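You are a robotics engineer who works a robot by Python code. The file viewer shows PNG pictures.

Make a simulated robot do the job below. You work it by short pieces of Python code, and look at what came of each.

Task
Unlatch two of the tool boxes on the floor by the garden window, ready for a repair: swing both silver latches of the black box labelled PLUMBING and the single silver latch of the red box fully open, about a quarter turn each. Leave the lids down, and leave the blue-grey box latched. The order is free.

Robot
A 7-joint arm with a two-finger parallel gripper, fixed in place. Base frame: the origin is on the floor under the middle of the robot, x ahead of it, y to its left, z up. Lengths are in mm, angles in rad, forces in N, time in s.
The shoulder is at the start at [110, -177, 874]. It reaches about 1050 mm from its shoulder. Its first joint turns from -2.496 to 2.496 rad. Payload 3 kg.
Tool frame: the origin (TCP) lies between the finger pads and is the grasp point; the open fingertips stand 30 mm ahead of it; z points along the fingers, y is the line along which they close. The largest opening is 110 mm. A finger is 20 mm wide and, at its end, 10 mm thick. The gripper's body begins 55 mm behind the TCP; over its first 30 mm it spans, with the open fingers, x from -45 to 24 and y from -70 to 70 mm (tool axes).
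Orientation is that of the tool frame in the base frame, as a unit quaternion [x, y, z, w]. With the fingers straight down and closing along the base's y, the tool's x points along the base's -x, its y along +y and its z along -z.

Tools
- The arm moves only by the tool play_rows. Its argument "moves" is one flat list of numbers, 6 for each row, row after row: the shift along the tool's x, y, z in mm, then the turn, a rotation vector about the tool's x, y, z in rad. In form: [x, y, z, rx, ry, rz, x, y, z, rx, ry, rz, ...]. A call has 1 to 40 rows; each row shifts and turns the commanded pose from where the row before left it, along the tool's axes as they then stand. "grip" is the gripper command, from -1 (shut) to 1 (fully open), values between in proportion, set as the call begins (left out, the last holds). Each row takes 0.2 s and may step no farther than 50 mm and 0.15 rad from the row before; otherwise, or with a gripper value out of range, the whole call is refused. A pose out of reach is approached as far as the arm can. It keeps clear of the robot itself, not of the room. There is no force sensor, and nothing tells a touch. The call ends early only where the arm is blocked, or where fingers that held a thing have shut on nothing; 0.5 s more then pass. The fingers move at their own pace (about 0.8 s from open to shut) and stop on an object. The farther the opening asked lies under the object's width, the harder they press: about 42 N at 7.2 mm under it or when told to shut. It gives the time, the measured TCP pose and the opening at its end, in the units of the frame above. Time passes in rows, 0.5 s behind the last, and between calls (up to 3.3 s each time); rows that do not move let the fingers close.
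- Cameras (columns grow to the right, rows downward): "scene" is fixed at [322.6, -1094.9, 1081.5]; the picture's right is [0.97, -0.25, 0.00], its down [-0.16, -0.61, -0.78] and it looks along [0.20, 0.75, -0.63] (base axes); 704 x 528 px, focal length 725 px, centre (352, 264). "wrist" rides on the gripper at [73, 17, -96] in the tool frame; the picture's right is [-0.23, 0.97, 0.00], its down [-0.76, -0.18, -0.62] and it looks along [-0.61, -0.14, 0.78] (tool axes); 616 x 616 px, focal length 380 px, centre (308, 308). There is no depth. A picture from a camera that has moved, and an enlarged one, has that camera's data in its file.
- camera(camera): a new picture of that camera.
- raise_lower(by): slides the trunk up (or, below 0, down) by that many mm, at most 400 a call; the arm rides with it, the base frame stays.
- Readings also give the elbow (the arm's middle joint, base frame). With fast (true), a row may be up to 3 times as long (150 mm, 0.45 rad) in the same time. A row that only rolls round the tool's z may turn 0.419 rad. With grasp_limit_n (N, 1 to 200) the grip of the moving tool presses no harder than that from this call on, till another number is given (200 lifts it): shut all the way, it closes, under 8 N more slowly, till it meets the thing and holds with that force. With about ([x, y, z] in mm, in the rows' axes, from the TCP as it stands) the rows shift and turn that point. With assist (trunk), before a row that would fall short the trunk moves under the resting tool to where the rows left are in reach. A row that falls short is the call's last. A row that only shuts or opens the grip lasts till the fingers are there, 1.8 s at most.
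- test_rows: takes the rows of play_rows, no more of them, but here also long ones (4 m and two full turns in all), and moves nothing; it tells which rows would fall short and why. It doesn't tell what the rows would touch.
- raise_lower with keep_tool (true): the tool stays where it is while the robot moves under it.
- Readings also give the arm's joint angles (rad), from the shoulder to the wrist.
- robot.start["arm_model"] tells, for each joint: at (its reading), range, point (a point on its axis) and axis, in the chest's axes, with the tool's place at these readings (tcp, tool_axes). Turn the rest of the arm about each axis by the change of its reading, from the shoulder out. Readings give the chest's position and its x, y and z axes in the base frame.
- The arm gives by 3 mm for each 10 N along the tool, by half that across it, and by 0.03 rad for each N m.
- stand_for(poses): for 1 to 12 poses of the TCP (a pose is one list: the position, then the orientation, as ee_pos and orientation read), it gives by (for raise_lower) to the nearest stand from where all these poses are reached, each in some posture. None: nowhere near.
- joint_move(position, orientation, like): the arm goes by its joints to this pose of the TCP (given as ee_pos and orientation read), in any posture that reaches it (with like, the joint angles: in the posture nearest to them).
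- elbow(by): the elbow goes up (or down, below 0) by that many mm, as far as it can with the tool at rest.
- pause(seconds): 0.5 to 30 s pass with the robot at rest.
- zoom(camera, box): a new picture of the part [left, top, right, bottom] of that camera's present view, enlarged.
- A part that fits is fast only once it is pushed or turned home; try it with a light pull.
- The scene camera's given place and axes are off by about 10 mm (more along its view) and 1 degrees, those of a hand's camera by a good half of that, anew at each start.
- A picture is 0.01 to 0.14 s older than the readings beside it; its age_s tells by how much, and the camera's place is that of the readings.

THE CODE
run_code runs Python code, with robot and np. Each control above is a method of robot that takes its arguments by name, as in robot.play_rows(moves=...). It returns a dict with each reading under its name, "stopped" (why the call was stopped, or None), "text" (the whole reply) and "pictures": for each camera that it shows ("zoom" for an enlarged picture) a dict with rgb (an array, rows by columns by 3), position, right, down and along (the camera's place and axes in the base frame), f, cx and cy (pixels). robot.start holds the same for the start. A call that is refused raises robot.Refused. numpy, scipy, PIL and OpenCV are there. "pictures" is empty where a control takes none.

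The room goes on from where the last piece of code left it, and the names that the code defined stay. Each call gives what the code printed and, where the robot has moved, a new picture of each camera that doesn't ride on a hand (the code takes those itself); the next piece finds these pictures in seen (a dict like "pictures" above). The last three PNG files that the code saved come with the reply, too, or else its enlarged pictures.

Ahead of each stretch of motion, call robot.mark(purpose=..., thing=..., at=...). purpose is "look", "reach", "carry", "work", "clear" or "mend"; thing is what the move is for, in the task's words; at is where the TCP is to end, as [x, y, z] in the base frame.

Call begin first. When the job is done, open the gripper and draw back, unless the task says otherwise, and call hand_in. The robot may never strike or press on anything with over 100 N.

Request:
begin()

```text
The code runs in /workdir/runs/start0.
clock: 0.0
ee_pos: [417.9, -320.8, 384.2]
orientation: [0.001, 1.0, 0.0, 0.0]
opening: 110.2
joint angles: [0.569, 0.138, 0.62, 0.639, 1.761, -0.688, 0.532]
elbow: [230.8, -429.8, 584.2]
trunk travel left (down, up): [-181.0, 709.0]
chest position: [-0.7, -0.6, 788.3]
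chest axes: [[1.0, -0.0002, -0.0009], [0.0002, 1.0, 0.0022], [0.0009, -0.0022, 1.0]]
at 0 s; pictures: scene
```

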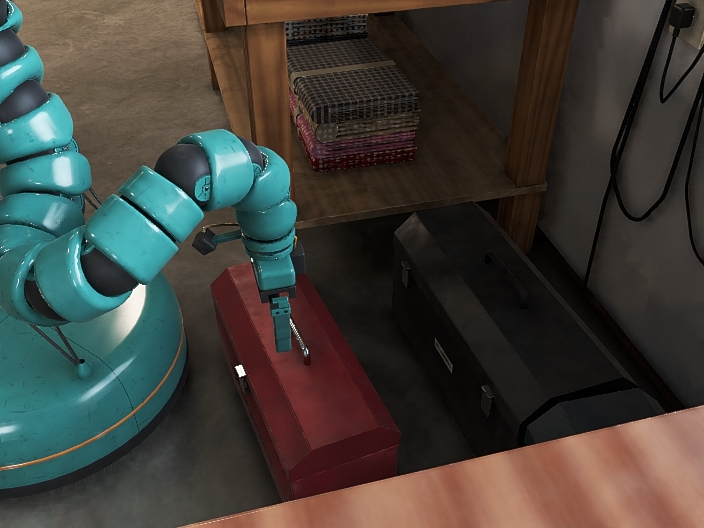

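```python
import numpy as np
from PIL import Image
print(robot.start.keys())
print(robot.start['arm_model'])
print(robot.start['text'])
w=robot.camera(camera='wrist')
print(w['text'])
p=w['pictures']['wrist']
print({k:v for k,v in p.items() if k!='rgb'})
Image.fromarray(p['rgb']).save('w0.png')
s=robot.camera(camera='scene')['pictures']['scene']
print({k:v for k,v in s.items() if k!='rgb'})
Image.fromarray(s['rgb']).resize((1408,1056),Image.LANCZOS).save('s0.png')
W0=p;S0=s
```

```text
dict_keys(['stopped', 'text', 'clock', 'ee_pos', 'orientation', 'opening', 'joint angles', 'elbow', 'trunk travel left (down, up)', 'chest position', 'chest axes', 'pictures', 'arm_model'])
{'at': [0.56845, 0.13788, 0.61994, 0.63809, 1.76156, -0.68714, 0.5318], 'range': [[-2.46091, 2.46091], [-0.41888, 0.64577], [-0.62832, 0.62832], [-0.29671, 0.64577], [-2.86234, 2.86234], [-0.68068, 0.68068], [-3.00197, 3.00197]], 'point': [[109.2, -175.3, 85.6], [131.9, -190.1, -126.6], [151.7, -247.8, -234.6], [231.3, -427.1, -202.9], [280.9, -397.9, -172.3], [416.6, -318.4, -207.6], [416.7, -318.7, -267.6]], 'axis': [[0.0009, -0.0022, -1.0], [-1.6151, -2.5281, 0.004], [-1.5425, 0.9842, -0.8075], [-1.9844, -0.2694, 3.4626], [0.7601, 0.4482, 0.4705], [1.5182, -2.5874, 0.0117], [0.0012, -0.0039, -1.0]], 'slides': [False, False, False, False, False, False, False], 'tcp': [416.8, -319.2, -402.6], 'tool_axes': [[-1.0, 0.0012, -0.0012], [0.0012, 1.0, -0.0039], [0.0012, -0.0039, -1.0]]}
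clock: 0.0
ee_pos: [417.9, -320.8, 384.2]
orientation: [0.001, 1.0, 0.0, 0.0]
opening: 110.2
joint angles: [0.569, 0.138, 0.62, 0.639, 1.761, -0.688, 0.532]
elbow: [230.8, -429.8, 584.2]
trunk travel left (down, up): [-181.0, 709.0]
chest position: [-0.7, -0.6, 788.3]
chest axes: [[1.0, -0.0002, -0.0009], [0.0002, 1.0, 0.0022], [0.0009, -0.0022, 1.0]]
taken
{'position': array([ 344.6, -303.2,  480. ]), 'right': array([2.282e-01, 9.736e-01, 5.000e-04]), 'down': array([ 0.7612, -0.1788,  0.6233]), 'along': array([ 0.607 , -0.1419, -0.7819]), 'f': 380.1, 'cx': 308.0, 'cy': 308.0, 'age_s': 0.019}
{'position': array([  322.6, -1094.9,  1081.5]), 'right': array([ 0.9678, -0.2518,  0.    ]), 'down': array([-0.1581, -0.6078, -0.7782]), 'along': array([ 0.196 ,  0.7531, -0.628 ]), 'f': 725.3, 'cx': 352.0, 'cy': 264.0, 'age_s': 0.023}
at 0 s; pictures: w0.png, s0.png
```

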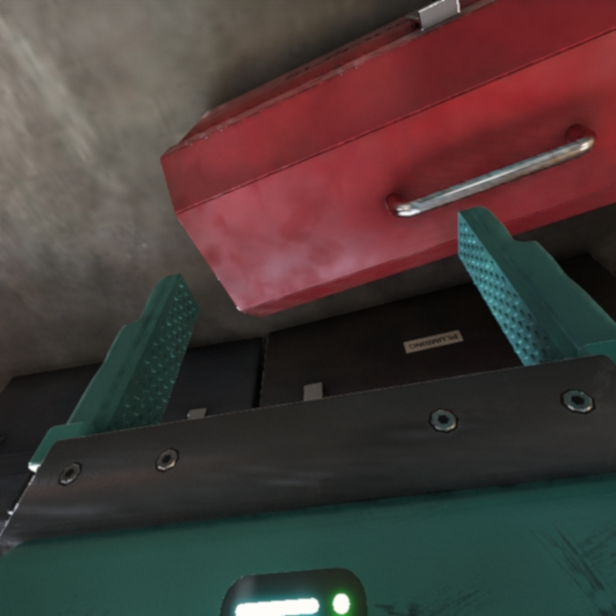

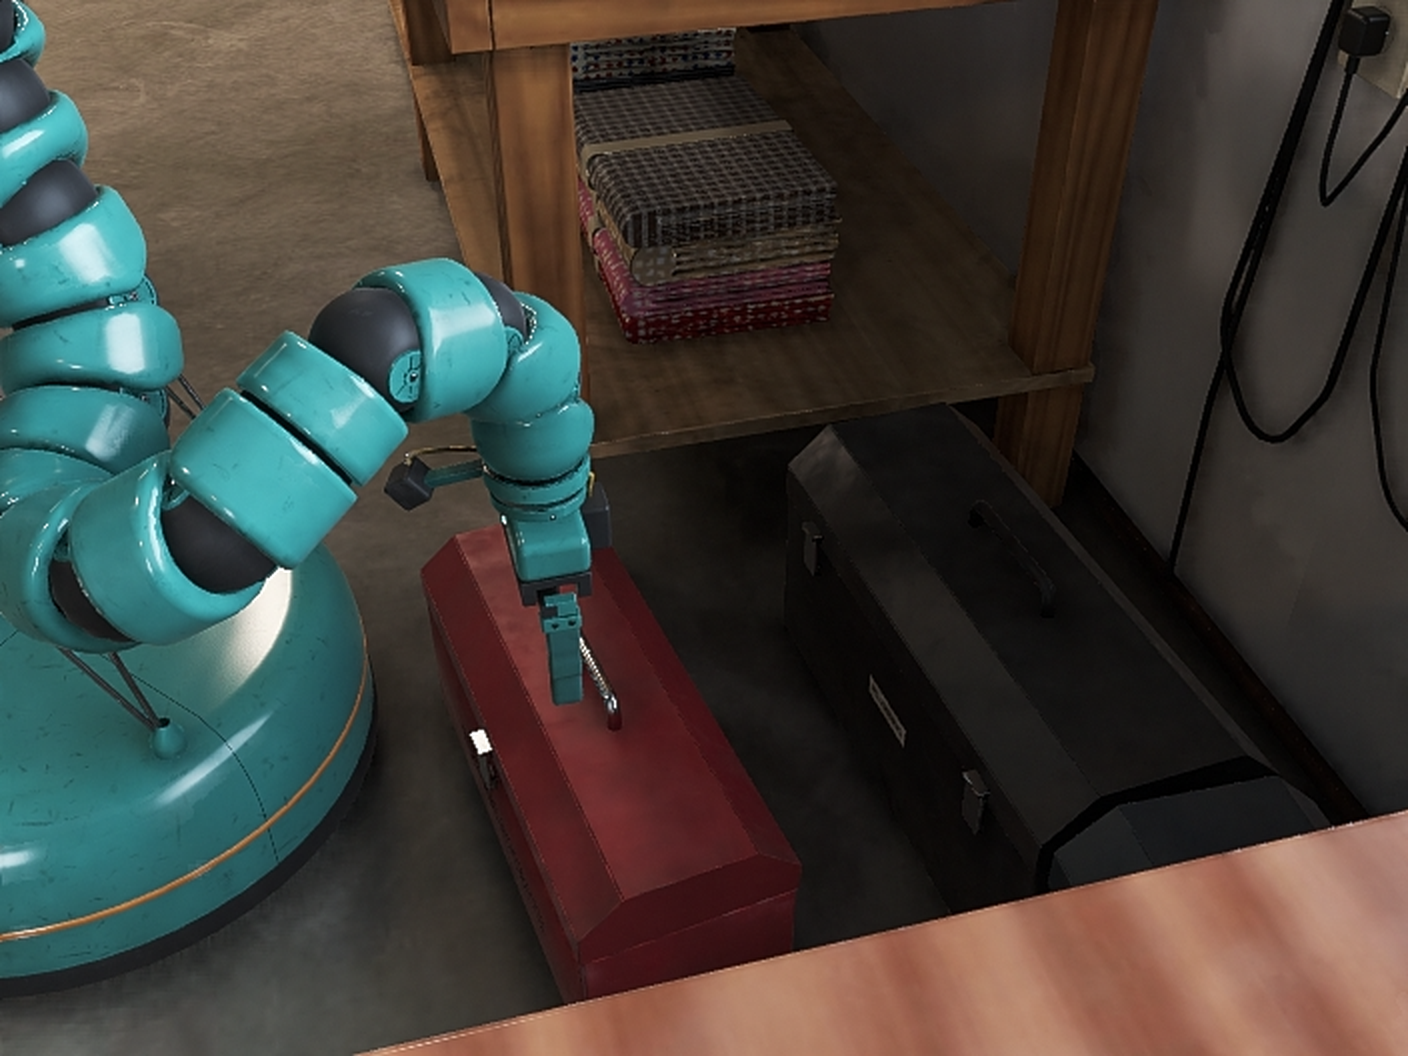

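```python
def gam(rgb,g=0.55):
    return (255*(rgb/255.)**g).astype(np.uint8)
def zoom(cam,box,name=None,g=0.6):
    z=robot.zoom(camera=cam,box=box)['pictures']['zoom']
    if name: Image.fromarray(gam(z['rgb'],g)).save(name)
    return z
Z1=zoom('scene',[200,345,290,413],'z1.png')
Z2=zoom('scene',[445,365,535,433],'z2.png')
Z3=zoom('scene',[365,240,455,308],'z3.png')
for z in (Z1,Z2,Z3): print(z['rgb'].shape,{k:v for k,v in z.items() if k!='rgb'})
```

```text
(528, 704, 3) {'position': array([  322.6, -1094.9,  1081.5]), 'right': array([ 0.9678, -0.2518,  0.    ]), 'down': array([-0.1581, -0.6078, -0.7782]), 'along': array([ 0.196 ,  0.7531, -0.628 ]), 'f': 5632.0, 'cx': 1182.8, 'cy': -628.9, 'age_s': 0.023}
(528, 704, 3) {'position': array([  322.6, -1094.9,  1081.5]), 'right': array([ 0.9678, -0.2518,  0.    ]), 'down': array([-0.1581, -0.6078, -0.7782]), 'along': array([ 0.196 ,  0.7531, -0.628 ]), 'f': 5632.0, 'cx': -719.5, 'cy': -784.2, 'age_s': 0.023}
(528, 704, 3) {'position': array([  322.6, -1094.9,  1081.5]), 'right': array([ 0.9678, -0.2518,  0.    ]), 'down': array([-0.1581, -0.6078, -0.7782]), 'along': array([ 0.196 ,  0.7531, -0.628 ]), 'f': 5632.0, 'cx': -98.4, 'cy': 186.4, 'age_s': 0.023}
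at 0 s; pictures: z1.png, z2.png, z3.png
```

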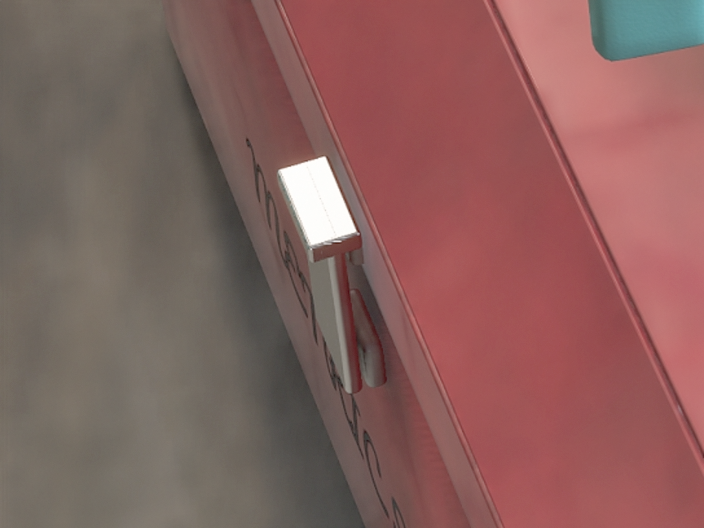

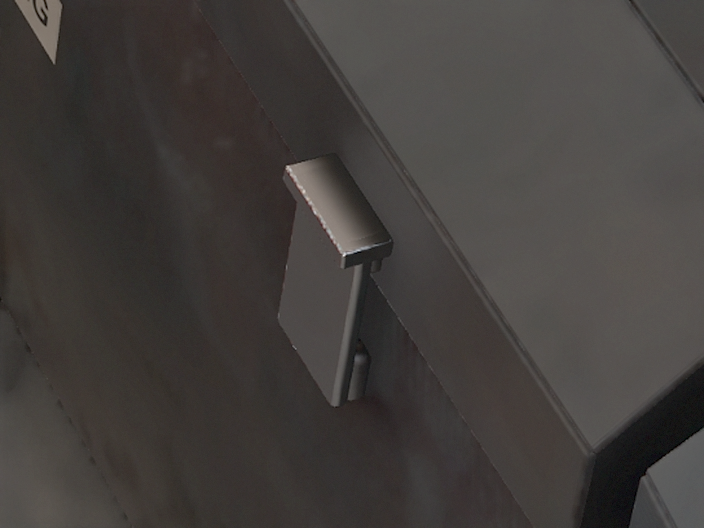

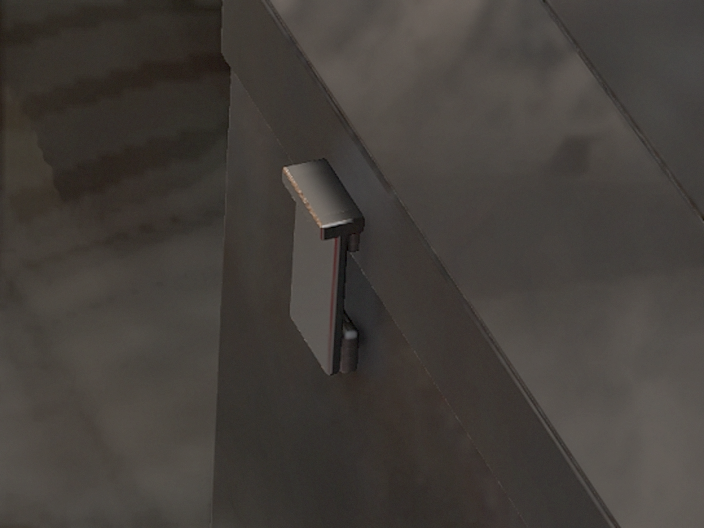

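```python
ZW1=zoom('wrist',[390,0,490,100],'z1.png')
ZW2=zoom('wrist',[265,340,365,440],'z2.png',0.5)
ZW3=zoom('wrist',[130,220,616,460],'z3.png',0.5)
for z in (ZW1,ZW2,ZW3): print(z['rgb'].shape,{k:v for k,v in z.items() if k!='rgb'})
```

```text
(616, 616, 3) {'position': array([ 344.6, -303.2,  480. ]), 'right': array([2.282e-01, 9.736e-01, 5.000e-04]), 'down': array([ 0.7612, -0.1788,  0.6233]), 'along': array([ 0.607 , -0.1419, -0.7819]), 'f': 2341.5, 'cx': -505.1, 'cy': 1897.3, 'age_s': 0.019}
(616, 616, 3) {'position': array([ 344.6, -303.2,  480. ]), 'right': array([2.282e-01, 9.736e-01, 5.000e-04]), 'down': array([ 0.7612, -0.1788,  0.6233]), 'along': array([ 0.607 , -0.1419, -0.7819]), 'f': 2341.5, 'cx': 264.9, 'cy': -197.1, 'age_s': 0.019}
(616, 616, 3) {'position': array([ 344.6, -303.2,  480. ]), 'right': array([2.282e-01, 9.736e-01, 5.000e-04]), 'down': array([ 0.7612, -0.1788,  0.6233]), 'along': array([ 0.607 , -0.1419, -0.7819]), 'f': 481.8, 'cx': 225.6, 'cy': 267.4, 'age_s': 0.019}
at 0 s; pictures: z1.png, z2.png, z3.png
```

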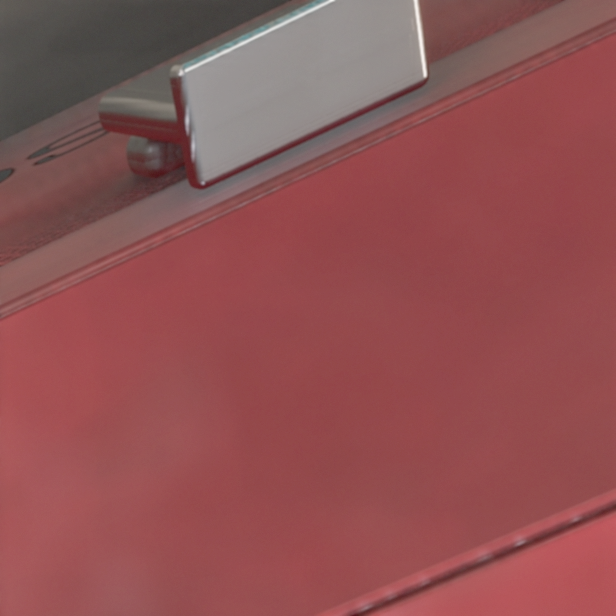

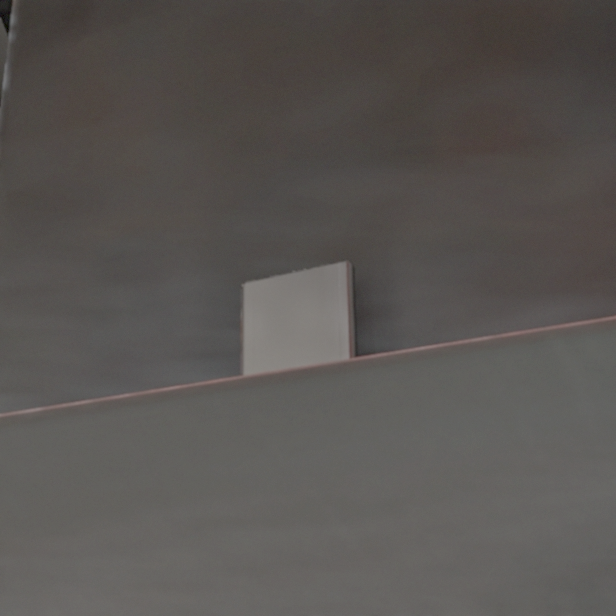

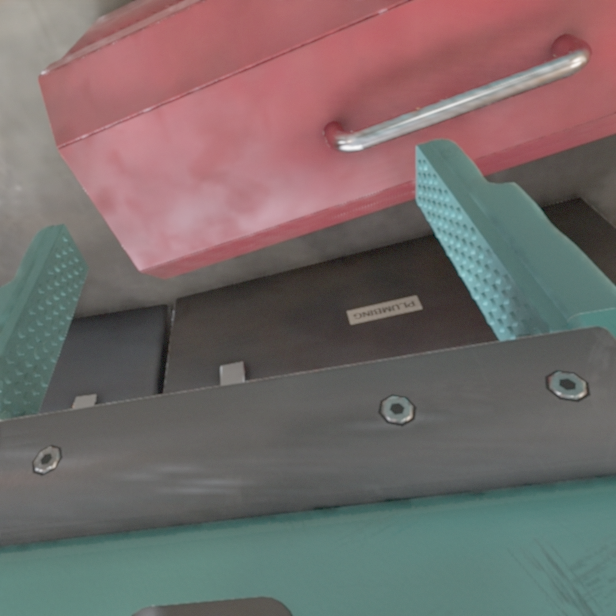

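```python
from scipy.spatial.transform import Rotation as R
np.set_printoptions(precision=3,suppress=True)
def ray(p,uv):
    d=np.array(p['along'])+np.array(p['right'])*(uv[0]-p['cx'])/p['f']+np.array(p['down'])*(uv[1]-p['cy'])/p['f']
    return np.array(p['position'],float),d/np.linalg.norm(d)
def tri(*obs):
    A=np.zeros((3,3));b=np.zeros(3);rs=[ray(p,uv) for p,uv in obs]
    for o,d in rs:
        M=np.eye(3)-np.outer(d,d);A+=M;b+=M@o
    X=np.linalg.solve(A,b)
    return X,[round(float(np.linalg.norm(np.cross(X-o,d))),1) for o,d in rs]
def proj(p,X):
    v=np.array(X,float)-p['position'];z=v@p['along']
    return np.array([p['cx']+p['f']*(v@p['right'])/z,p['cy']+p['f']*(v@p['down'])/z]).T
def onz(p,uv,z):
    o,d=ray(p,uv);return o+d*(z-o[2])/d[2]
print('red cap')
for a,b in [((309,249),(181,66)),((359,233),(200,184)),((326,156),(427,77)),((347,392),(100,100))]: print(tri((Z1,a),(ZW1,b)))
print('black near bottom')
for a,b in [((279,317),(347,262)),((335,405),(243,283))]: print(tri((Z2,a),(ZW2,b)))
print('red corners')
for a,b in [((577/2,940/2),(161,158)),((622/2,901/2),(177,214)),((760/2,853/2),(239,309)),((614/2,724/2),(396,202))]: print(tri((S0,a),(W0,b)))
Z4=zoom('scene',[190,240,430,528],'z1.png')
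Z5=zoom('scene',[370,180,704,470],'z2.png',0.5)
Z6=zoom('scene',[0,250,330,528],'z3.png',0.6)
for z in (Z4,Z5,Z6): print(z['f'],z['cx'],z['cy'])
```

```text
red cap
(array([ 356.781, -231.04 ,  154.359]), [8.0, 8.0])
(array([ 367.845, -230.18 ,  156.057]), [7.8, 7.8])
(array([ 363.938, -205.642,  156.203]), [7.8, 7.8])
(array([ 360.798, -230.246,  105.07 ]), [8.1, 8.1])
black near bottom
(array([ 733.293, -378.491,  139.215]), [4.5, 4.5])
(array([ 736.34 , -402.7  ,  137.823]), [4.7, 4.7])
red corners
(array([ 402.994, -441.472,  163.521]), [8.7, 8.7])
(array([ 439.285, -436.357,  193.649]), [9.0, 9.0])
(array([ 546.045, -420.519,  194.98 ]), [5.1, 5.1])
(array([ 466.399, -267.475,  203.721]), [7.3, 7.3])
1329.8 429.0 44.0
1320.6 63.1 152.9
1377.6 668.5 26.6
at 0 s; pictures: z1.png, z2.png, z3.png
```

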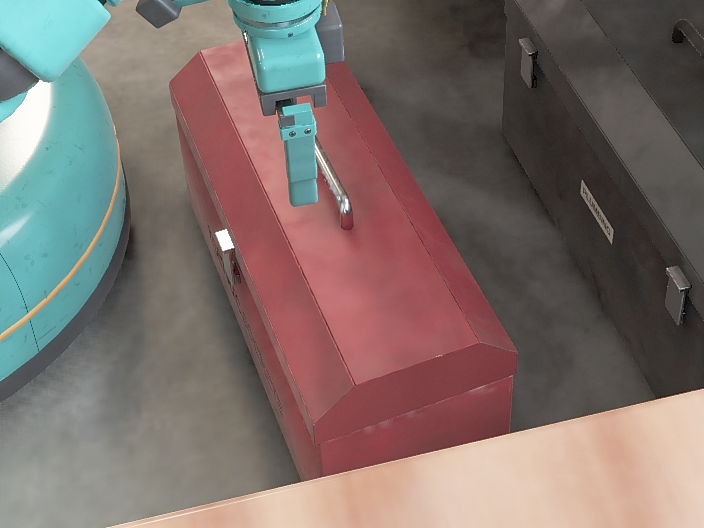

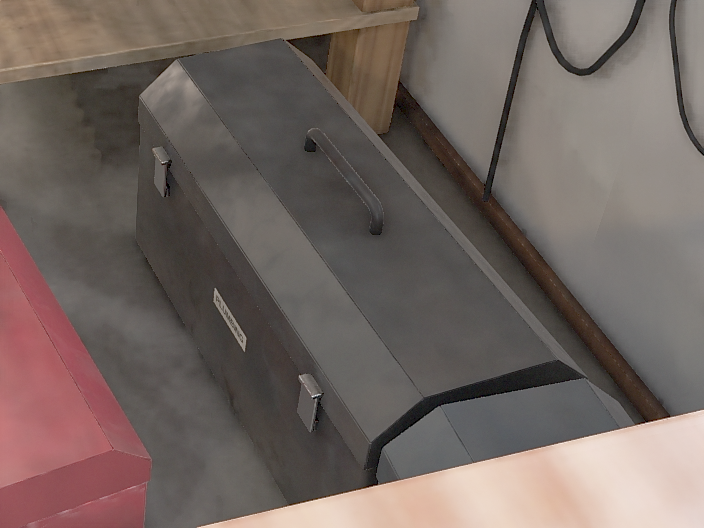

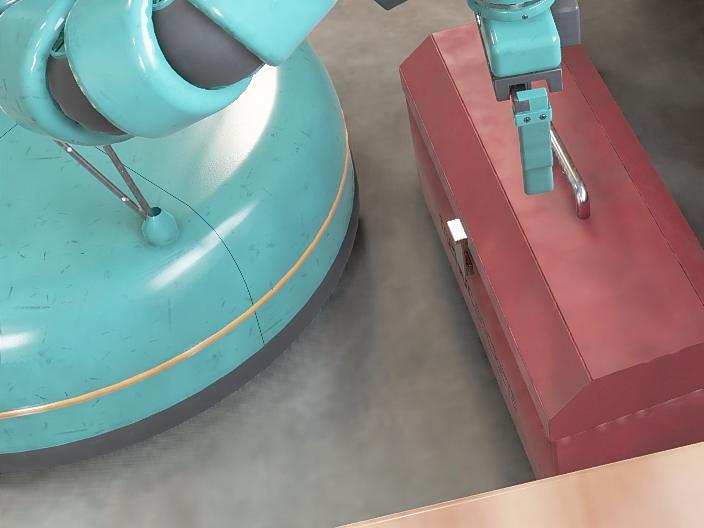

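```python
from PIL import ImageDraw
def zc(cam,c,half):
    W,H=(704,528) if cam=='scene' else (616,616)
    hw=half; hh=half*H/W
    cx=min(max(c[0],hw),W-hw); cy=min(max(c[1],hh),H-hh)
    return robot.zoom(camera=cam,box=[float(cx-hw),float(cy-hh),float(cx+hw),float(cy+hh)])['pictures']['zoom']
def save(zs,name,g=0.6,pts=None):
    ims=[]
    for z in zs:
        im=Image.fromarray(gam(z['rgb'],g))
        if pts is not None:
            d=ImageDraw.Draw(im)
            for X in pts:
                u,v=proj(z,X); d.ellipse([u-2,v-2,u+2,v+2],outline=(255,255,0))
        ims.append(im)
    o=Image.new('RGB',(sum(i.width for i in ims),max(i.height for i in ims)));x=0
    for i in ims:o.paste(i,(x,0));x+=i.width
    o.save(name)
FA=zc('scene',(282,315),60);FB=zc('wrist',(160,320),70);FC=zc('wrist',(500,255),70)
save([FA],'z1.png');save([FB],'z2.png');save([FC],'z3.png')
P0=np.array(robot.start['ee_pos']);R0=R.from_quat(robot.start['orientation'])
for sy in(-1,1):
  for yy in (55.1,65.1):
    for x in(-10,10):
        X=P0+R0.apply([x,sy*yy,30]); print(x,sy*yy,proj(FA,X),proj(FB if sy<0 else FC,X))
for z in (700,750,800,900): print('table',onz(S0,(180,527),z),onz(S0,(703,406),z))
print('leg foot',onz(Z5,(388,131),0))
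print('base',[ (np.linalg.norm(onz(Z6,uv,z)[:2]).round()) for uv in [(359,215),(330,295),(250,370),(130,440),(10,472)] for z in (0,20)])
```

```text
-10 -55.1 [431.755 434.084] [414.102 233.295]
10 -55.1 [349.291 449.037] [317.601  58.231]
-10 -65.1 [439.803 463.168] [317.429 251.951]
10 -65.1 [356.753 478.346] [213.933  80.072]
-10 55.1 [350.357 139.915] [108.824 289.516]
10 55.1 [273.841 152.696] [110.902  72.598]
-10 65.1 [343.573 115.4  ] [229.718 266.186]
10 65.1 [267.555 128.008] [243.103  44.746]
table [ 284.527 -846.589  700.   ] [ 632.257 -844.472  700.   ]
table [ 289.516 -879.133  750.   ] [ 591.673 -877.294  750.   ]
table [ 294.506 -911.677  800.   ] [ 551.089 -910.115  800.   ]
table [ 304.486 -976.765  900.   ] [ 469.92  -975.758  900.   ]
leg foot [1090.477  138.049    0.   ]
base [np.float64(260.0), np.float64(264.0), np.float64(256.0), np.float64(267.0), np.float64(247.0), np.float64(263.0), np.float64(257.0), np.float64(273.0), np.float64(271.0), np.float64(285.0)]
at 0 s; pictures: z1.png, z2.png, z3.png
```

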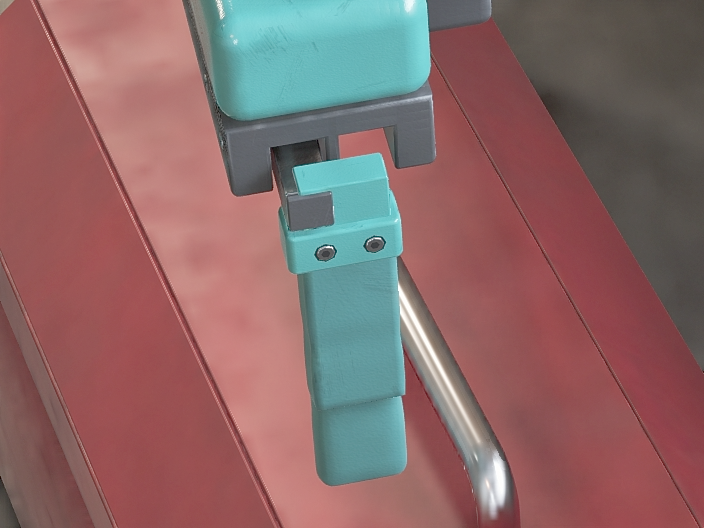

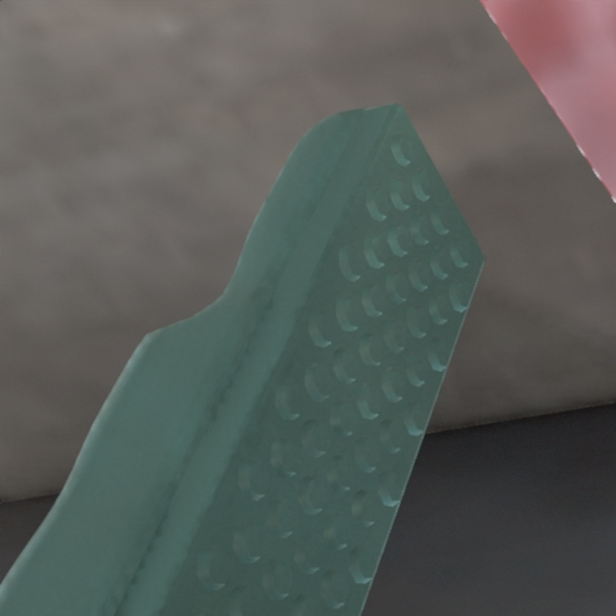

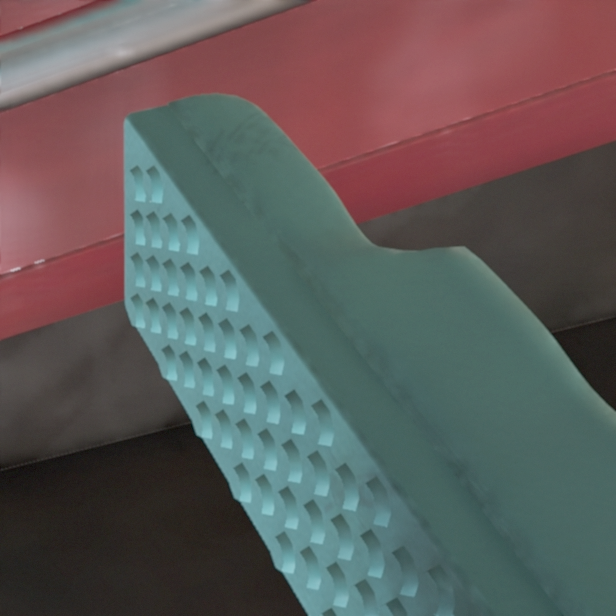

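```python
A1=zc('scene',(340,455),70);B1=zc('wrist',(215,230),100)
A2=zc('scene',(430,335),60);B2=zc('wrist',(433,342),52)
A3=zc('scene',(530,430),60);B3=zc('wrist',(564,260),52)
save([A1,B1],'z1.png');save([A2,B2],'z2.png',0.45);save([A3,B3],'z3.png',0.45)
```

```text
at 0 s; pictures: z1.png, z2.png, z3.png
```

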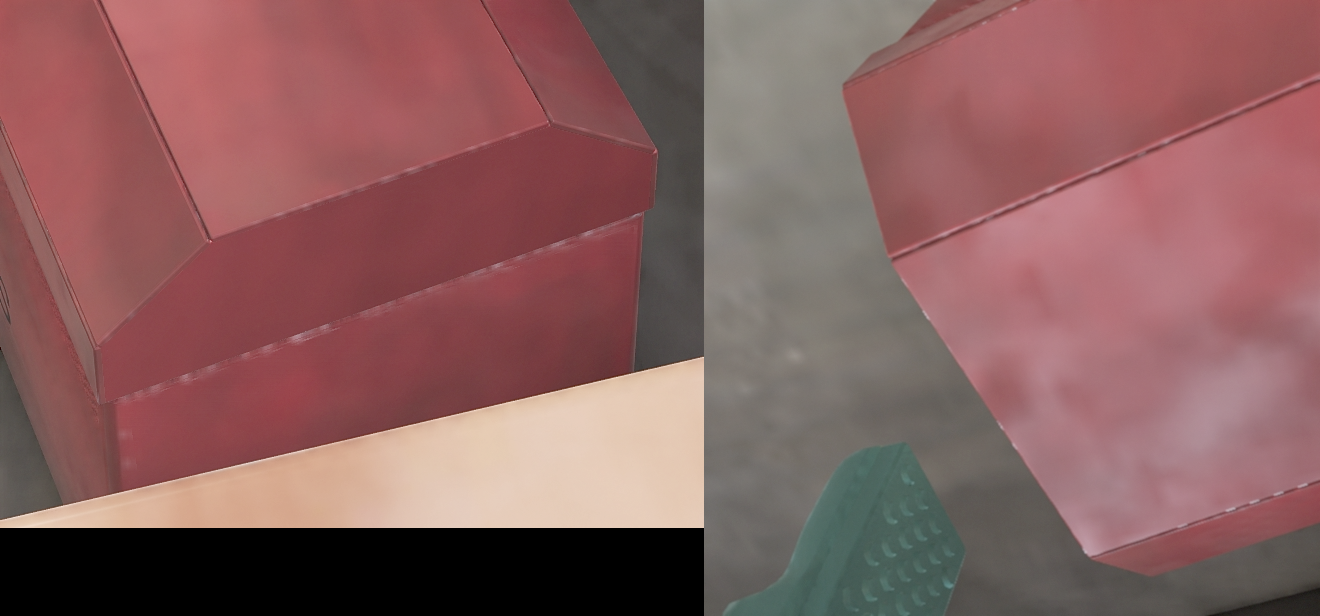

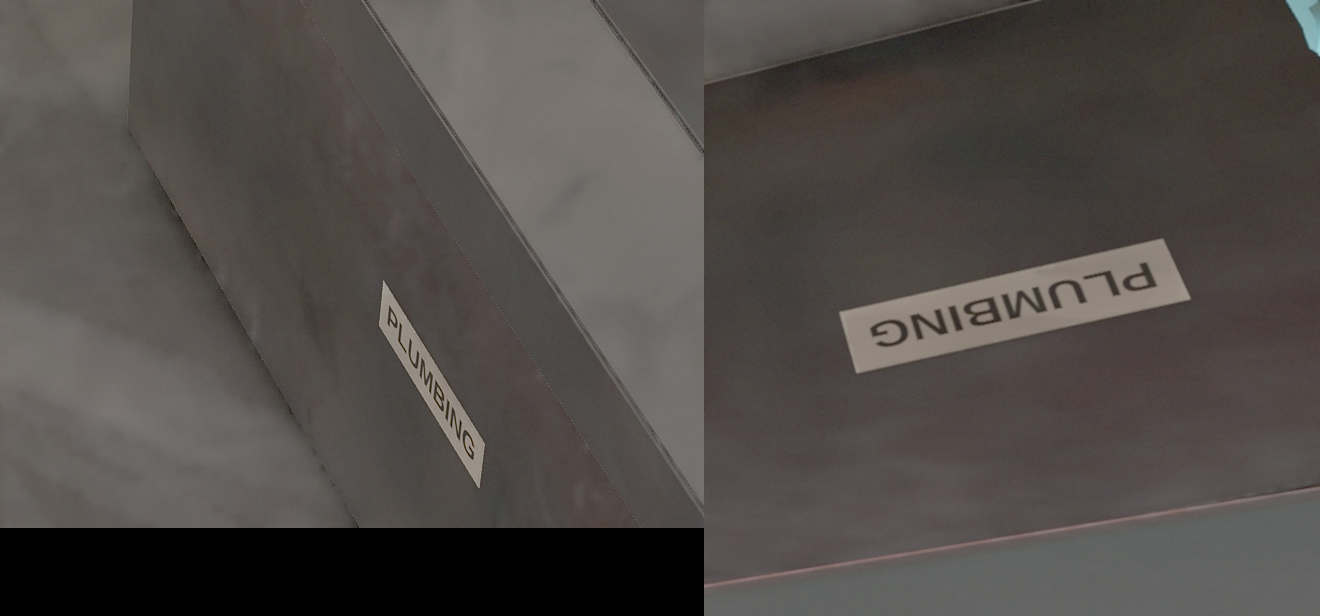

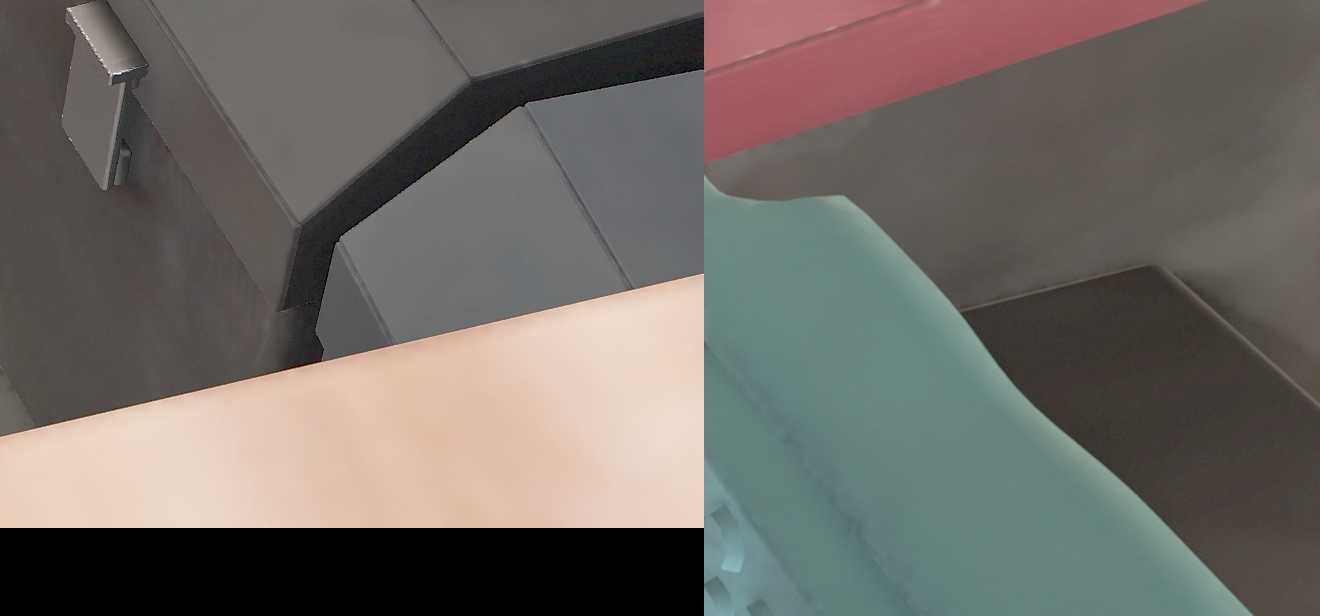

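```python
from scipy.optimize import least_squares
def tag(ps,P,Rr):
    for p in ps: p['tool']=(np.array(P,float),Rr)
tag([W0,ZW1,ZW2,ZW3,FB,FC,B1,B2,B3],P0,R0)
CAL=np.zeros(12)
def cor(p,c=None):
    c=CAL if c is None else c
    q=dict(p)
    if 'tool' in p:
        Rr=p['tool'][1]; dp=Rr.apply(c[6:9]); dr=R.from_rotvec(Rr.apply(c[9:12]))
    else:
        dp=c[0:3]; dr=R.from_rotvec(c[3:6])
    q['position']=np.array(p['position'])+dp
    M=dr.as_matrix()
    for k in('right','down','along'): q[k]=M@np.array(p[k])
    return q
o=704
OBS={ 'r_no':[(Z1,(309,249)),(ZW1,(180,66))],'r_ni':[(Z1,(360,234)),(ZW1,(200,186))],'r_fi':[(Z1,(326,155)),(ZW1,(429,78))],
 'rc1':[(A1,(97,347)),(B1,(844-o,85))],'rc2':[(A1,(210,241)),(B1,(892-o,260))],'rc3':[(A1,(549,124)),(B1,(1090-o,556))],'rc4':[(A1,(657,151)),(B1,(1150-o,576))],
 'l1':[(A2,(384,281)),(B2,(1191-o,299))],'l2':[(A2,(379,324)),(B2,(1163-o,238))],'l3':[(A2,(485,444)),(B2,(857-o,373))],'l4':[(A2,(479,488)),(B2,(839-o,312))],
 'bfloor':[(A2,(128,130)),(B3,(1158-o,264))],
 'bn_f':[(Z2,(278,317)),(ZW2,(347,262))],'bn_n':[(Z2,(334,406)),(ZW2,(243,283))]}
# known points: (picture, uv, X, sigma mm)
def T(P,Rr,v): return np.array(P)+Rr.apply(v)
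KN=[(FB,(398,102),T(P0,R0,[9.5,-55.1,30]),.7),(FB,(485,260),T(P0,R0,[-9.5,-55.1,30]),.7),(FC,(125,118),T(P0,R0,[9.5,55.1,30]),.7),(FC,(125,305),T(P0,R0,[-9.5,55.1,30]),.7),
    (FA,(364,480),T(P0,R0,[0,-64.5,29.5]),1.5)]
CONS=[lambda X:(X['bfloor'][2]-1)/2, lambda X:(X['rc2'][2]-X['rc3'][2])/.5,lambda X:(X['rc1'][2]-X['rc4'][2])/.7,lambda X:(X['l1'][2]-X['l3'][2])/.5,lambda X:(X['l2'][2]-X['l4'][2])/.5]
def resid(p,uv,X):
    o_,d=ray(p,uv);v=X-o_;e=v-d*(v@d)
    a=np.cross(p['down'],d);a/=np.linalg.norm(a);b=np.cross(d,a)
    return [e@a,e@b]
def BA(verbose=True):
    global CAL,PT
    names=list(OBS)
    x0=np.concatenate([CAL]+[tri(*[(cor(p),uv) for p,uv in OBS[n]])[0] for n in names])
    def f(x):
        c=x[:12];X={n:x[12+3*i:15+3*i] for i,n in enumerate(names)}
        cache={}
        def C(p):
            if id(p) not in cache: cache[id(p)]=cor(p,c)
            return cache[id(p)]
        r=list(c/np.array([8,10,10,.012,.012,.012,4,4,4,.007,.007,.007]))
        for n in names:
            for p,uv in OBS[n]: r+=[e/.5 for e in resid(C(p),uv,X[n])]
        for p,uv,K,s in KN: r+=[e/s for e in resid(C(p),uv,K)]
        r+=[g(X) for g in CONS]
        return np.array(r)
    s=least_squares(f,x0,x_scale='jac')
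    CAL=s.x[:12];PT={n:s.x[12+3*i:15+3*i] for i,n in enumerate(names)}
    sd=np.sqrt(np.diag(np.linalg.inv(s.jac.T@s.jac)))
    if verbose:
        print('cal',CAL,'cost',s.cost,len(s.fun)-len(s.x))
        for i,n in enumerate(names): print(n,PT[n].round(1),sd[12+3*i:15+3*i].round(1),[np.linalg.norm(resid(cor(p),uv,PT[n])).round(1).item() for p,uv in OBS[n]])
        print([np.round(resid(cor(p),uv,K),1).tolist() for p,uv,K,_ in KN])
BA()
```

```text
cal [  9.685   2.374 -14.319   0.011   0.005  -0.006   7.413  -1.425  -4.203
   0.001  -0.005   0.013] cost 11.576849981365822 29
r_no [ 359.4 -234.   163.9] [1.1 1.3 2.5] [0.0, 0.0]
r_ni [ 370.6 -232.5  163.9] [1.1 1.3 2.5] [0.0, 0.0]
r_fi [ 366.8 -208.3  165.1] [1.1 1.5 2.7] [0.0, 0.0]
rc1 [ 403.6 -444.   168.8] [1.2 1.2 1.7] [0.1, 0.1]
rc2 [ 440.1 -439.2  199.7] [1.2 1.1 1.6] [0.4, 0.4]
rc3 [ 546.7 -424.2  199.6] [1.6 1.3 1.6] [0.2, 0.2]
rc4 [ 583.  -419.5  169. ] [1.8 1.4 1.7] [0.1, 0.1]
l1 [ 727.7 -188.7  117.5] [2.7 2.3 1.8] [0.2, 0.2]
l2 [ 727.2 -188.7   98. ] [2.7 2.4 1.8] [0.5, 0.5]
l3 [ 733.1 -263.5  117.5] [2.6 2.1 1.8] [0.0, 0.0]
l4 [ 732.6 -263.7   98. ] [2.7 2.2 1.8] [0.2, 0.2]
bfloor [712.8  24.3   0.5] [3.1 3.7 1.9] [0.5, 0.5]
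bn_f [ 732.6 -384.2  145.3] [2.6 2.  1.9] [0.0, 0.0]
bn_n [ 735.  -408.6  144.2] [2.6 2.  2. ] [0.1, 0.1]
[[0.1, -0.2], [-0.2, -0.5], [0.0, 0.2], [0.0, 0.7], [-1.5, 0.5]]
at 0 s; pictures: none, as the robot has not moved
```

```python
def onplane(p,uv,X0,n):
    o_,d=ray(cor(p),uv);return o_+d*((np.array(X0)-o_)@n)/(d@n)
ez=np.array([0,0,1.])
d=PT['rc4']-PT['rc1'];print('red yaw',np.degrees(np.arctan2(d[1],d[0])))
a=onplane(Z4,(170,84),PT['rc1'],ez);d=a-PT['rc1'];print(a,np.degrees(np.arctan2(-d[0],d[1])))
d=PT['l1']-PT['l3'];print('black yaw',np.degrees(np.arctan2(-d[0],d[1])))
d=PT['bfloor']-PT['l3'];print('black yaw',np.degrees(np.arctan2(-d[0],d[1])))
a=onplane(Z5,(139,96),[0,0,205],ez);b=onplane(Z5,(371,443),[0,0,205],ez);d=a-b;print(a,b,np.degrees(np.arctan2(-d[0],d[1])))
def frame(yaw):
    y=np.radians(yaw);return np.array([[np.cos(y),np.sin(y),0],[-np.sin(y),np.cos(y),0],[0,0,1]])
FR=frame(7.8);FBk=frame(4.1)
# black near latch: profile in its near end plane
O=PT['bn_n']
for n,uv in dict(cap_no_top=(342,255),cap_ni_top=(392,240),cap_no_bot=(342,269),cap_ni_bot=(391,254),pl_top_o=(356,266),pl_top_i=(370,263),pl_bot_o=(334,406),pl_bot_i=(346,401),blk_top=(368,352),blk_bot=(362,398),keep_bot=(380,270)).items():
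    print(n,(FBk@(onplane(Z2,uv,O,FBk[1])-O)).round(1))
for n,uv in dict(cap_fo=(285,166),cap_fi=(335,152),cap_no=(342,255),cap_ni=(392,240)).items():
    print(n,(FBk@(onplane(Z2,uv,O+[0,0,46],ez)-O)).round(1))
print('far latch')
for uv in [(290,313),(329,375)]: print(onplane(Z3,uv,O,FBk[0]),onplane(Z3,uv,O,ez))
for uv in [(283,168),(323,158),(364,218),(322,228)]: print(onplane(Z3,uv,O+[0,0,46],ez))
print('wall rel',FBk@(PT['l3']-O))
O=PT['r_no']
for n,uv in dict(cap_no_bot=(312,263),cap_ni_bot=(362,247),pl_top_o=(328,260),pl_top_i=(343,256),pl_bot_o=(347,393),pl_bot_i=(361,389),blk_top=(379,342),blk_bot=(386,383),keep_bot=(364,263)).items():
    print(n,(FR@(onplane(Z1,uv,O,FR[1])-O)).round(1))
print('lid',FR@(PT['rc1']-O))
for z in (150,200,250): print('shelf',onplane(S0,(298,228),[0,0,z],ez),onplane(S0,(547,186),[0,0,z],ez))
print(onplane(Z5,(388,131),[0,0,0],ez))
```

```text
red yaw 7.756820552082457
[338.98   12.179 168.779] 8.058440374428036
black yaw 4.102326125324686
black yaw 4.035454942235234
[714.727  36.607 205.   ] [ 751.923 -477.573  205.   ] 4.13759907047138
cap_no_top [-4.1  0.  48.3]
cap_ni_top [ 7.1  0.  48.6]
cap_no_bot [-3.6 -0.  43.9]
cap_ni_bot [ 7.5 -0.  44.2]
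pl_top_o [-0.4  0.  43.5]
pl_top_i [ 2.8 -0.  43.2]
pl_bot_o [-0.1 -0.  -0.2]
pl_bot_i [2.7 0.  0.3]
blk_top [ 6.  -0.  14.5]
blk_bot [ 6.4  0.  -0.2]
keep_bot [ 5.5 -0.  40.1]
cap_fo [-2.9 27.1 46. ]
cap_fi [ 8.6 27.2 46. ]
cap_no [-3.   1.7 46. ]
cap_ni [ 8.5  1.9 46. ]
far latch
[708.78  -42.891 144.895] [709.043 -42.156 144.249]
[710.646 -68.933 144.941] [710.93  -68.165 144.249]
[706.286 -39.656 190.249]
[717.261 -38.464 190.249]
[719.475 -64.181 190.249]
[708.164 -65.17  190.249]
wall rel [  8.476 144.817 -26.765]
cap_no_bot [ 0.2 -0.  -4.5]
cap_ni_bot [11.4 -0.  -4.2]
pl_top_o [ 3.7 -0.  -5.1]
pl_top_i [ 7.  -0.  -5.2]
pl_bot_o [  3.5   0.  -48. ]
pl_bot_i [  6.7   0.  -48.1]
blk_top [ 12.2   0.  -35.1]
blk_bot [ 12.4   0.  -48.6]
keep_bot [11.4  0.  -9.3]
lid [  15.281 -214.012    4.83 ]
shelf [544.033 181.077 150.   ] [1142.143  190.745  150.   ]
shelf [532.49  111.647 200.   ] [1097.994  120.788  200.   ]
shelf [520.946  42.216 250.   ] [1053.844   50.831  250.   ]
[1099.665  141.425    0.   ]
at 0 s; pictures: none, as the robot has not moved
```

```python
from scipy.spatial.transform import Slerp
RD=R.from_quat([0,1,0,0])
def ori(yaw,tilt):  # tilt>0: fingers point down and toward the box
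    return R.from_euler('z',yaw,degrees=True)*R.from_euler('y',-tilt,degrees=True)*RD
ST={'P':P0.copy(),'R':R0}
def rows_of(poses,P=None,Rr=None):
    P=ST['P'] if P is None else P;Rr=ST['R'] if Rr is None else Rr;out=[]
    for Q,Rq in poses:
        out+=list(Rr.inv().apply(np.array(Q)-P))+list((Rr.inv()*Rq).as_rotvec());P,Rr=np.array(Q,float),Rq
    return [float(v) for v in out]
L={'red':dict(O=PT['r_no']+12.4*FR[1],F=frame(7.9),yaw=7.9),
   'bn':dict(O=PT['bn_n']+FBk.T@[-3.8,12.4,48.6],F=FBk,yaw=4.1),
   'bf':dict(O=np.array([709.8,-55.8,144.8])+FBk.T@[-3.8,0,48.3],F=FBk,yaw=4.1)}
for k,l in L.items():
    print(k,l['O'])
    for tilt in (0,15,30):
        Rr=ori(l['yaw'],tilt)
        ps=[l['O']+l['F'].T@v-Rr.apply([0,0,30]) for v in ([-1,0,30],[-1,0,-12],[-45,0,-58])]
        print(tilt,robot.stand_for(poses=[[*map(float,p),*map(float,Rr.as_quat())] for p in ps])['text'])
        print('   ',robot.test_rows(moves=rows_of([(p,Rr) for p in ps]))['text'])
```

```text
red [ 357.694 -221.721  163.949]
0 by: 0.0
    would fall short: row 1 (row 1: joint 3, 4, 6 at its end (1 is at the shoulder); short by 186.0 mm and 0.14 rad; another posture of the arm reaches the last pose; with assist the robot looks for a place from which the rows are in reach)
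15 by: 100.0
    would fall short: row 1, 2, 3 (row 1: joint 3, 4, 6 at its end (1 is at the shoulder); short by 192.0 mm and 0.297 rad; another posture of the arm reaches the last pose; with assist the robot looks for a place from which the rows are in reach)
30 by: None
    would fall short: row 1, 2, 3 (row 1: joint 3, 4, 6 at its end (1 is at the shoulder); short by 203.0 mm and 0.541 rad; no clear posture reaches the last pose from here; it does with the tool turned by [-0.035, 0.262, 0.0] rad about the base axes; with assist the robot looks for a place from which the rows are in reach)
bn [ 730.316 -396.491  192.849]
0 by: -100.0
    would fall short: row 1, 2, 3 (row 1: the arm can't take that pose from this posture; short by 6.0 mm and 0.0 rad; the last pose is in reach with the trunk moved by -50.0 mm; with assist the robot looks for a place from which the rows are in reach)
15 by: -100.0
    every row is in reach
30 by: -100.0
    every row is in reach
bf [706.01  -56.072 193.1  ]
0 by: -100.0
    every row is in reach
15 by: -100.0
    every row is in reach
30 by: -100.0
    every row is in reach
at 0 s; pictures: scene
```

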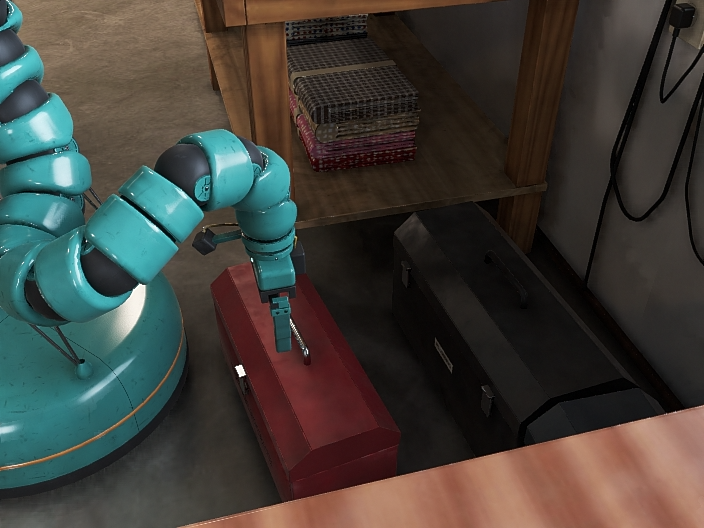

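```python
AM=robot.start['arm_model'];q0=np.array(AM['at']);RNG=np.array(AM['range'])
CH=np.array(robot.start['chest position'])
def fk(q,dz=0,pts=False):
    Rm=R.identity();t=np.zeros(3);js=[]
    for i in range(7):
        p=np.array(AM['point'][i]);js.append(Rm.apply(p)+t+CH+[0,0,dz]);r=R.from_rotvec(np.array(AM['axis'][i])*(q[i]-q0[i]))
        t=t+Rm.apply(p-r.apply(p));Rm=Rm*r
    P=Rm.apply(AM['tcp'])+t+CH+[0,0,dz];Rr=Rm*R.from_matrix(np.array(AM['tool_axes']).T)
    return (P,Rr,js) if pts else (P,Rr)
def ik(P,Rr,qs,dz=0,w=1.):
    def f(q):
        p,r=fk(q,dz);return np.r_[p-P,300*(r.inv()*Rr).as_rotvec(),w*(q-qs)*[1,3,2,4,1,3,1]]
    s=least_squares(f,np.clip(qs,RNG[:,0]+1e-4,RNG[:,1]-1e-4),bounds=(RNG[:,0],RNG[:,1]))
    return s.x,np.linalg.norm(s.fun[:6])
def pose(k,v,tilt):
    l=L[k];Rr=ori(l['yaw'],tilt);return l['O']+l['F'].T@np.array(v,float)-Rr.apply([0,0,30]),Rr
rng=np.random.default_rng(0)
for k,v,t in [('red',[-1,0,-12],0),('red',[-45,0,-58],0),('bn',[-1,0,-12],15),('bf',[-1,0,-12],15)]:
    P,Rr=pose(k,v,t);print(k,P)
    for i in range(5):
        q,e=ik(P,Rr,q0 if i==0 else rng.uniform(RNG[:,0],RNG[:,1]))
        if e<3 or i==0: print('  ',q,round(e,1),fk(q,pts=True)[2][3].round())
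def test(ps): return robot.test_rows(moves=rows_of(ps))['text']
red=[pose('red',[-1,0,70],0),pose('red',[-1,0,-12],0),pose('red',[-45,0,-58],0)]
print('bn>red',test([pose('bn',[-40,0,70],15)]+red))
print('bf>red',test([pose('bf',[-40,0,70],15)]+red))
print('bn>bf>red',test([pose('bn',[-45,0,-58],15),pose('bf',[-45,0,-58],15),pose('bf',[-40,0,70],15)]+red))
print('bf>bn>red',test([pose('bf',[-45,0,-58],15),pose('bn',[-45,0,-58],15),pose('bn',[-40,0,70],15)]+red))
print('down>red',test([(P0+[0,0,-90],R0)]+red))
```

```text
red [ 356.703 -221.859  181.949]
   [ 0.219 -0.103  0.628  0.642  1.144 -0.551  0.573] 0.0 [ 209. -349.  467.]
   [ 0.572  0.182 -0.073 -0.149  1.227  0.043 -1.857] 0.0 [ 338. -349.  549.]
   [-0.205 -0.23   0.341  0.417 -2.501  0.319 -3.002] 0.0 [ 151. -280.  399.]
   [-0.298 -0.281  0.628  0.421 -1.994  0.256 -2.831] 0.0 [ 171. -311.  439.]
   [ 0.419 -0.234 -0.493  0.39   2.151  0.289  2.594] 0.0 [ 163. -138.  418.]
red [ 313.121 -227.906  135.949]
   [ 0.201 -0.168  0.628  0.626  0.991 -0.5    0.533] 0.0 [ 173. -339.  449.]
   [-0.206  0.147 -0.009 -0.105 -0.586 -0.008  0.662] 0.0 [ 383. -156.  521.]
   [-0.533 -0.359  0.628  0.392 -1.878  0.165 -2.753] 0.0 [ 156. -319.  446.]
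   [-0.281 -0.279  0.314  0.392 -2.51   0.244 -3.002] 0.0 [ 118. -284.  400.]
   [-0.108 -0.179 -0.628  0.64  -0.959 -0.504 -0.95 ] 0.0 [189. -97. 447.]
bn [ 721.574 -397.118  209.827]
   [ 0.188  0.164  0.136  0.274  0.306 -0.401 -0.382] 122.0 [ 369. -296.  538.]
bf [697.268 -56.698 210.078]
   [-0.422  0.153  0.132  0.277  0.164 -0.408  0.245] 76.5 [ 386. -126.  529.]
bn>red would fall short: row 2 (row 2: joint 3, 4 at its end (1 is at the shoulder); short by 48.0 mm and 0.035 rad; another posture of the arm reaches the last pose; with assist the robot looks for a place from which the rows are in reach)
bf>red would fall short: row 2 (row 2: joint 3, 4 at its end (1 is at the shoulder); short by 63.0 mm and 0.035 rad; another posture of the arm reaches the last pose; with assist the robot looks for a place from which the rows are in reach)
bn>bf>red would fall short: row 4, 5 (row 4: joint 3, 4 at its end (1 is at the shoulder); short by 61.0 mm and 0.035 rad; another posture of the arm reaches the last pose; with assist the robot looks for a place from which the rows are in reach)
bf>bn>red would fall short: row 4 (row 4: joint 3, 4 at its end (1 is at the shoulder); short by 52.0 mm and 0.035 rad; another posture of the arm reaches the last pose; with assist the robot looks for a place from which the rows are in reach)
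down>red would fall short: row 2, 3 (row 2: joint 3, 4 at its end (1 is at the shoulder); short by 65.0 mm and 0.087 rad; another posture of the arm reaches the last pose; with assist the robot looks for a place from which the rows are in reach)
at 0 s; pictures: scene
```

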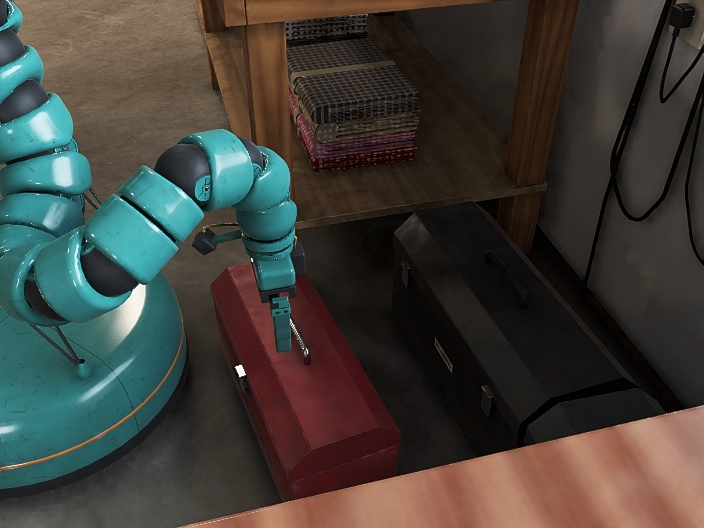

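```python
def sh(ps,dz): return [(p-[0,0,dz],r) for p,r in ps]
for dz in (60,100,140):
  for k in ('bf','bn'):
    print(dz,k,test([pose(k,[-45,0,40],15),pose(k,[-45,0,-58],5)]+sh([(np.array([520,-150 if k=='bf' else -320,320.]),ori(6,0)),pose('red',[10,0,80],0),pose('red',[-1,0,30],0)],dz)))
for k in('bn','bf'):
  for t0,t1 in [(20,20),(20,10),(10,10),(10,20),(5,25),(5,5)]:
    print(k,t0,t1,test([pose(k,[-20,0,70],t0),pose(k,[-1,0,-12],t0),pose(k,[-32,0,-24],(t0+t1)/2),pose(k,[-45,0,-60],t1)]))
print(tri((cor(Z4),(347,208)),(cor(ZW3),(350,143))))
```

```text
60 bf every row is in reach
60 bn every row is in reach
100 bf every row is in reach
100 bn every row is in reach
140 bf every row is in reach
140 bn every row is in reach
bn 20 20 every row is in reach
bn 20 10 every row is in reach
bn 10 10 every row is in reach
bn 10 20 every row is in reach
bn 5 25 would fall short: row 2 (row 2: the arm can't take that pose from this posture; short by 6.0 mm and 0.0 rad; another posture of the arm reaches the last pose; with assist the robot looks for a place from which the rows are in reach)
bn 5 5 would fall short: row 2 (row 2: the arm can't take that pose from this posture; short by 6.0 mm and 0.0 rad; another posture of the arm reaches the last pose; with assist the robot looks for a place from which the rows are in reach)
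bf 20 20 every row is in reach
bf 20 10 every row is in reach
bf 10 10 every row is in reach
bf 10 20 every row is in reach
bf 5 25 every row is in reach
bf 5 5 every row is in reach
(array([ 471.967, -262.699,  217.751]), [0.0, 0.0])
at 0 s; pictures: scene
```

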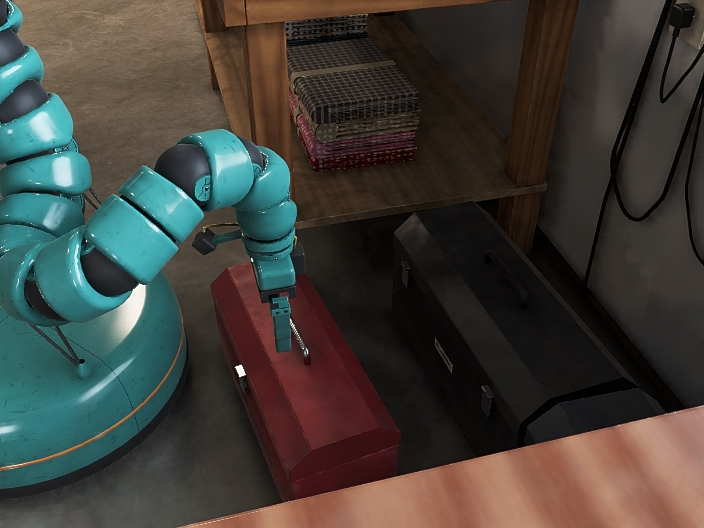

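```python
def bez(ctrl,R1,n,R0_=None):
    R0_=ST['R'] if R0_ is None else R0_
    sl=Slerp([0,1],R.concatenate([R0_,R1]));ctrl=[np.array(c,float) for c in ctrl]
    def B(t):
        c=ctrl
        while len(c)>1:c=[a*(1-t)+b*t for a,b in zip(c,c[1:])]
        return c[0]
    ts=np.linspace(0,1,400);ps=np.array([B(t) for t in ts]);s=np.r_[0,np.cumsum(np.linalg.norm(np.diff(ps,axis=0),axis=1))];s/=s[-1]
    out=[]
    for i in range(1,n+1):
        u=i/n;u=0.3*u+0.7*(3*u*u-2*u**3);u=min(u,1.);out.append((B(np.interp(u,s,ts)),sl(u)))
    return out
LAST=robot.start
def play(ps,**kw):
    global LAST
    r=robot.play_rows(moves=rows_of(ps),**kw);LAST=r
    ST['P'],ST['R']=np.array(ps[-1][0],float),ps[-1][1]
    print(r['text']);print('err',np.array(r['ee_pos'])-ST['P'],(R.from_quat(r['orientation'])*ST['R'].inv()).as_rotvec())
    return r
def meas(): return np.array(LAST['ee_pos'],float),R.from_quat(LAST['orientation'])
def wpic():
    p=robot.camera(camera='wrist')['pictures']['wrist'];tag([p],*meas());return p
def wz(X,half,w=None):
    w=w or wpic();p=zc('wrist',proj(cor(w),X),half);tag([p],*meas());return p
def sz(X,half=59): return zc('scene',proj(cor(S0),X),half)
Ph,Rh=pose('bn',[-9,0,22],12)
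ps=bez([P0,P0+[170,-50,0],Ph-Rh.apply([0,0,90]),Ph],Rh,11)
t=test(ps);print(t)
if 'every row' in t:
    robot.mark(purpose='reach',thing='near silver latch of the black PLUMBING box',at=Ph.tolist())
    play(ps,grip=-0.1)
    W1=wpic();W1z=wz(L['bn']['O']-[0,0,10],80,W1);S1z=sz(L['bn']['O']+[0,0,10])
    save([W1],'z1.png');save([S1z,W1z],'z2.png',pts=[L['bn']['O'],PT['bn_n'],PT['bn_f']])
```

```text
every row is in reach
clock: 3.4
ee_pos: [714.5, -397.7, 246.5]
orientation: [-0.035, 0.994, 0.005, 0.105]
opening: 49.5
joint angles: [-0.213, 0.302, 0.393, 0.122, 0.557, -0.457, -0.543]
elbow: [468.3, -305.5, 521.5]
joints allow a turn about the tool's z of: [3.665, -2.443]
trunk travel left (down, up): [-181.0, 709.0]
chest position: [0.2, -0.8, 788.7]
chest axes: [[1.0, 0.0, -0.002], [0.0, 1.0, 0.0019], [0.002, -0.0019, 1.0]]
err [-0.618 -0.119  2.306] [ 0.003 -0.001 -0.001]
at 3 s; pictures: scene, z1.png, z2.png
```

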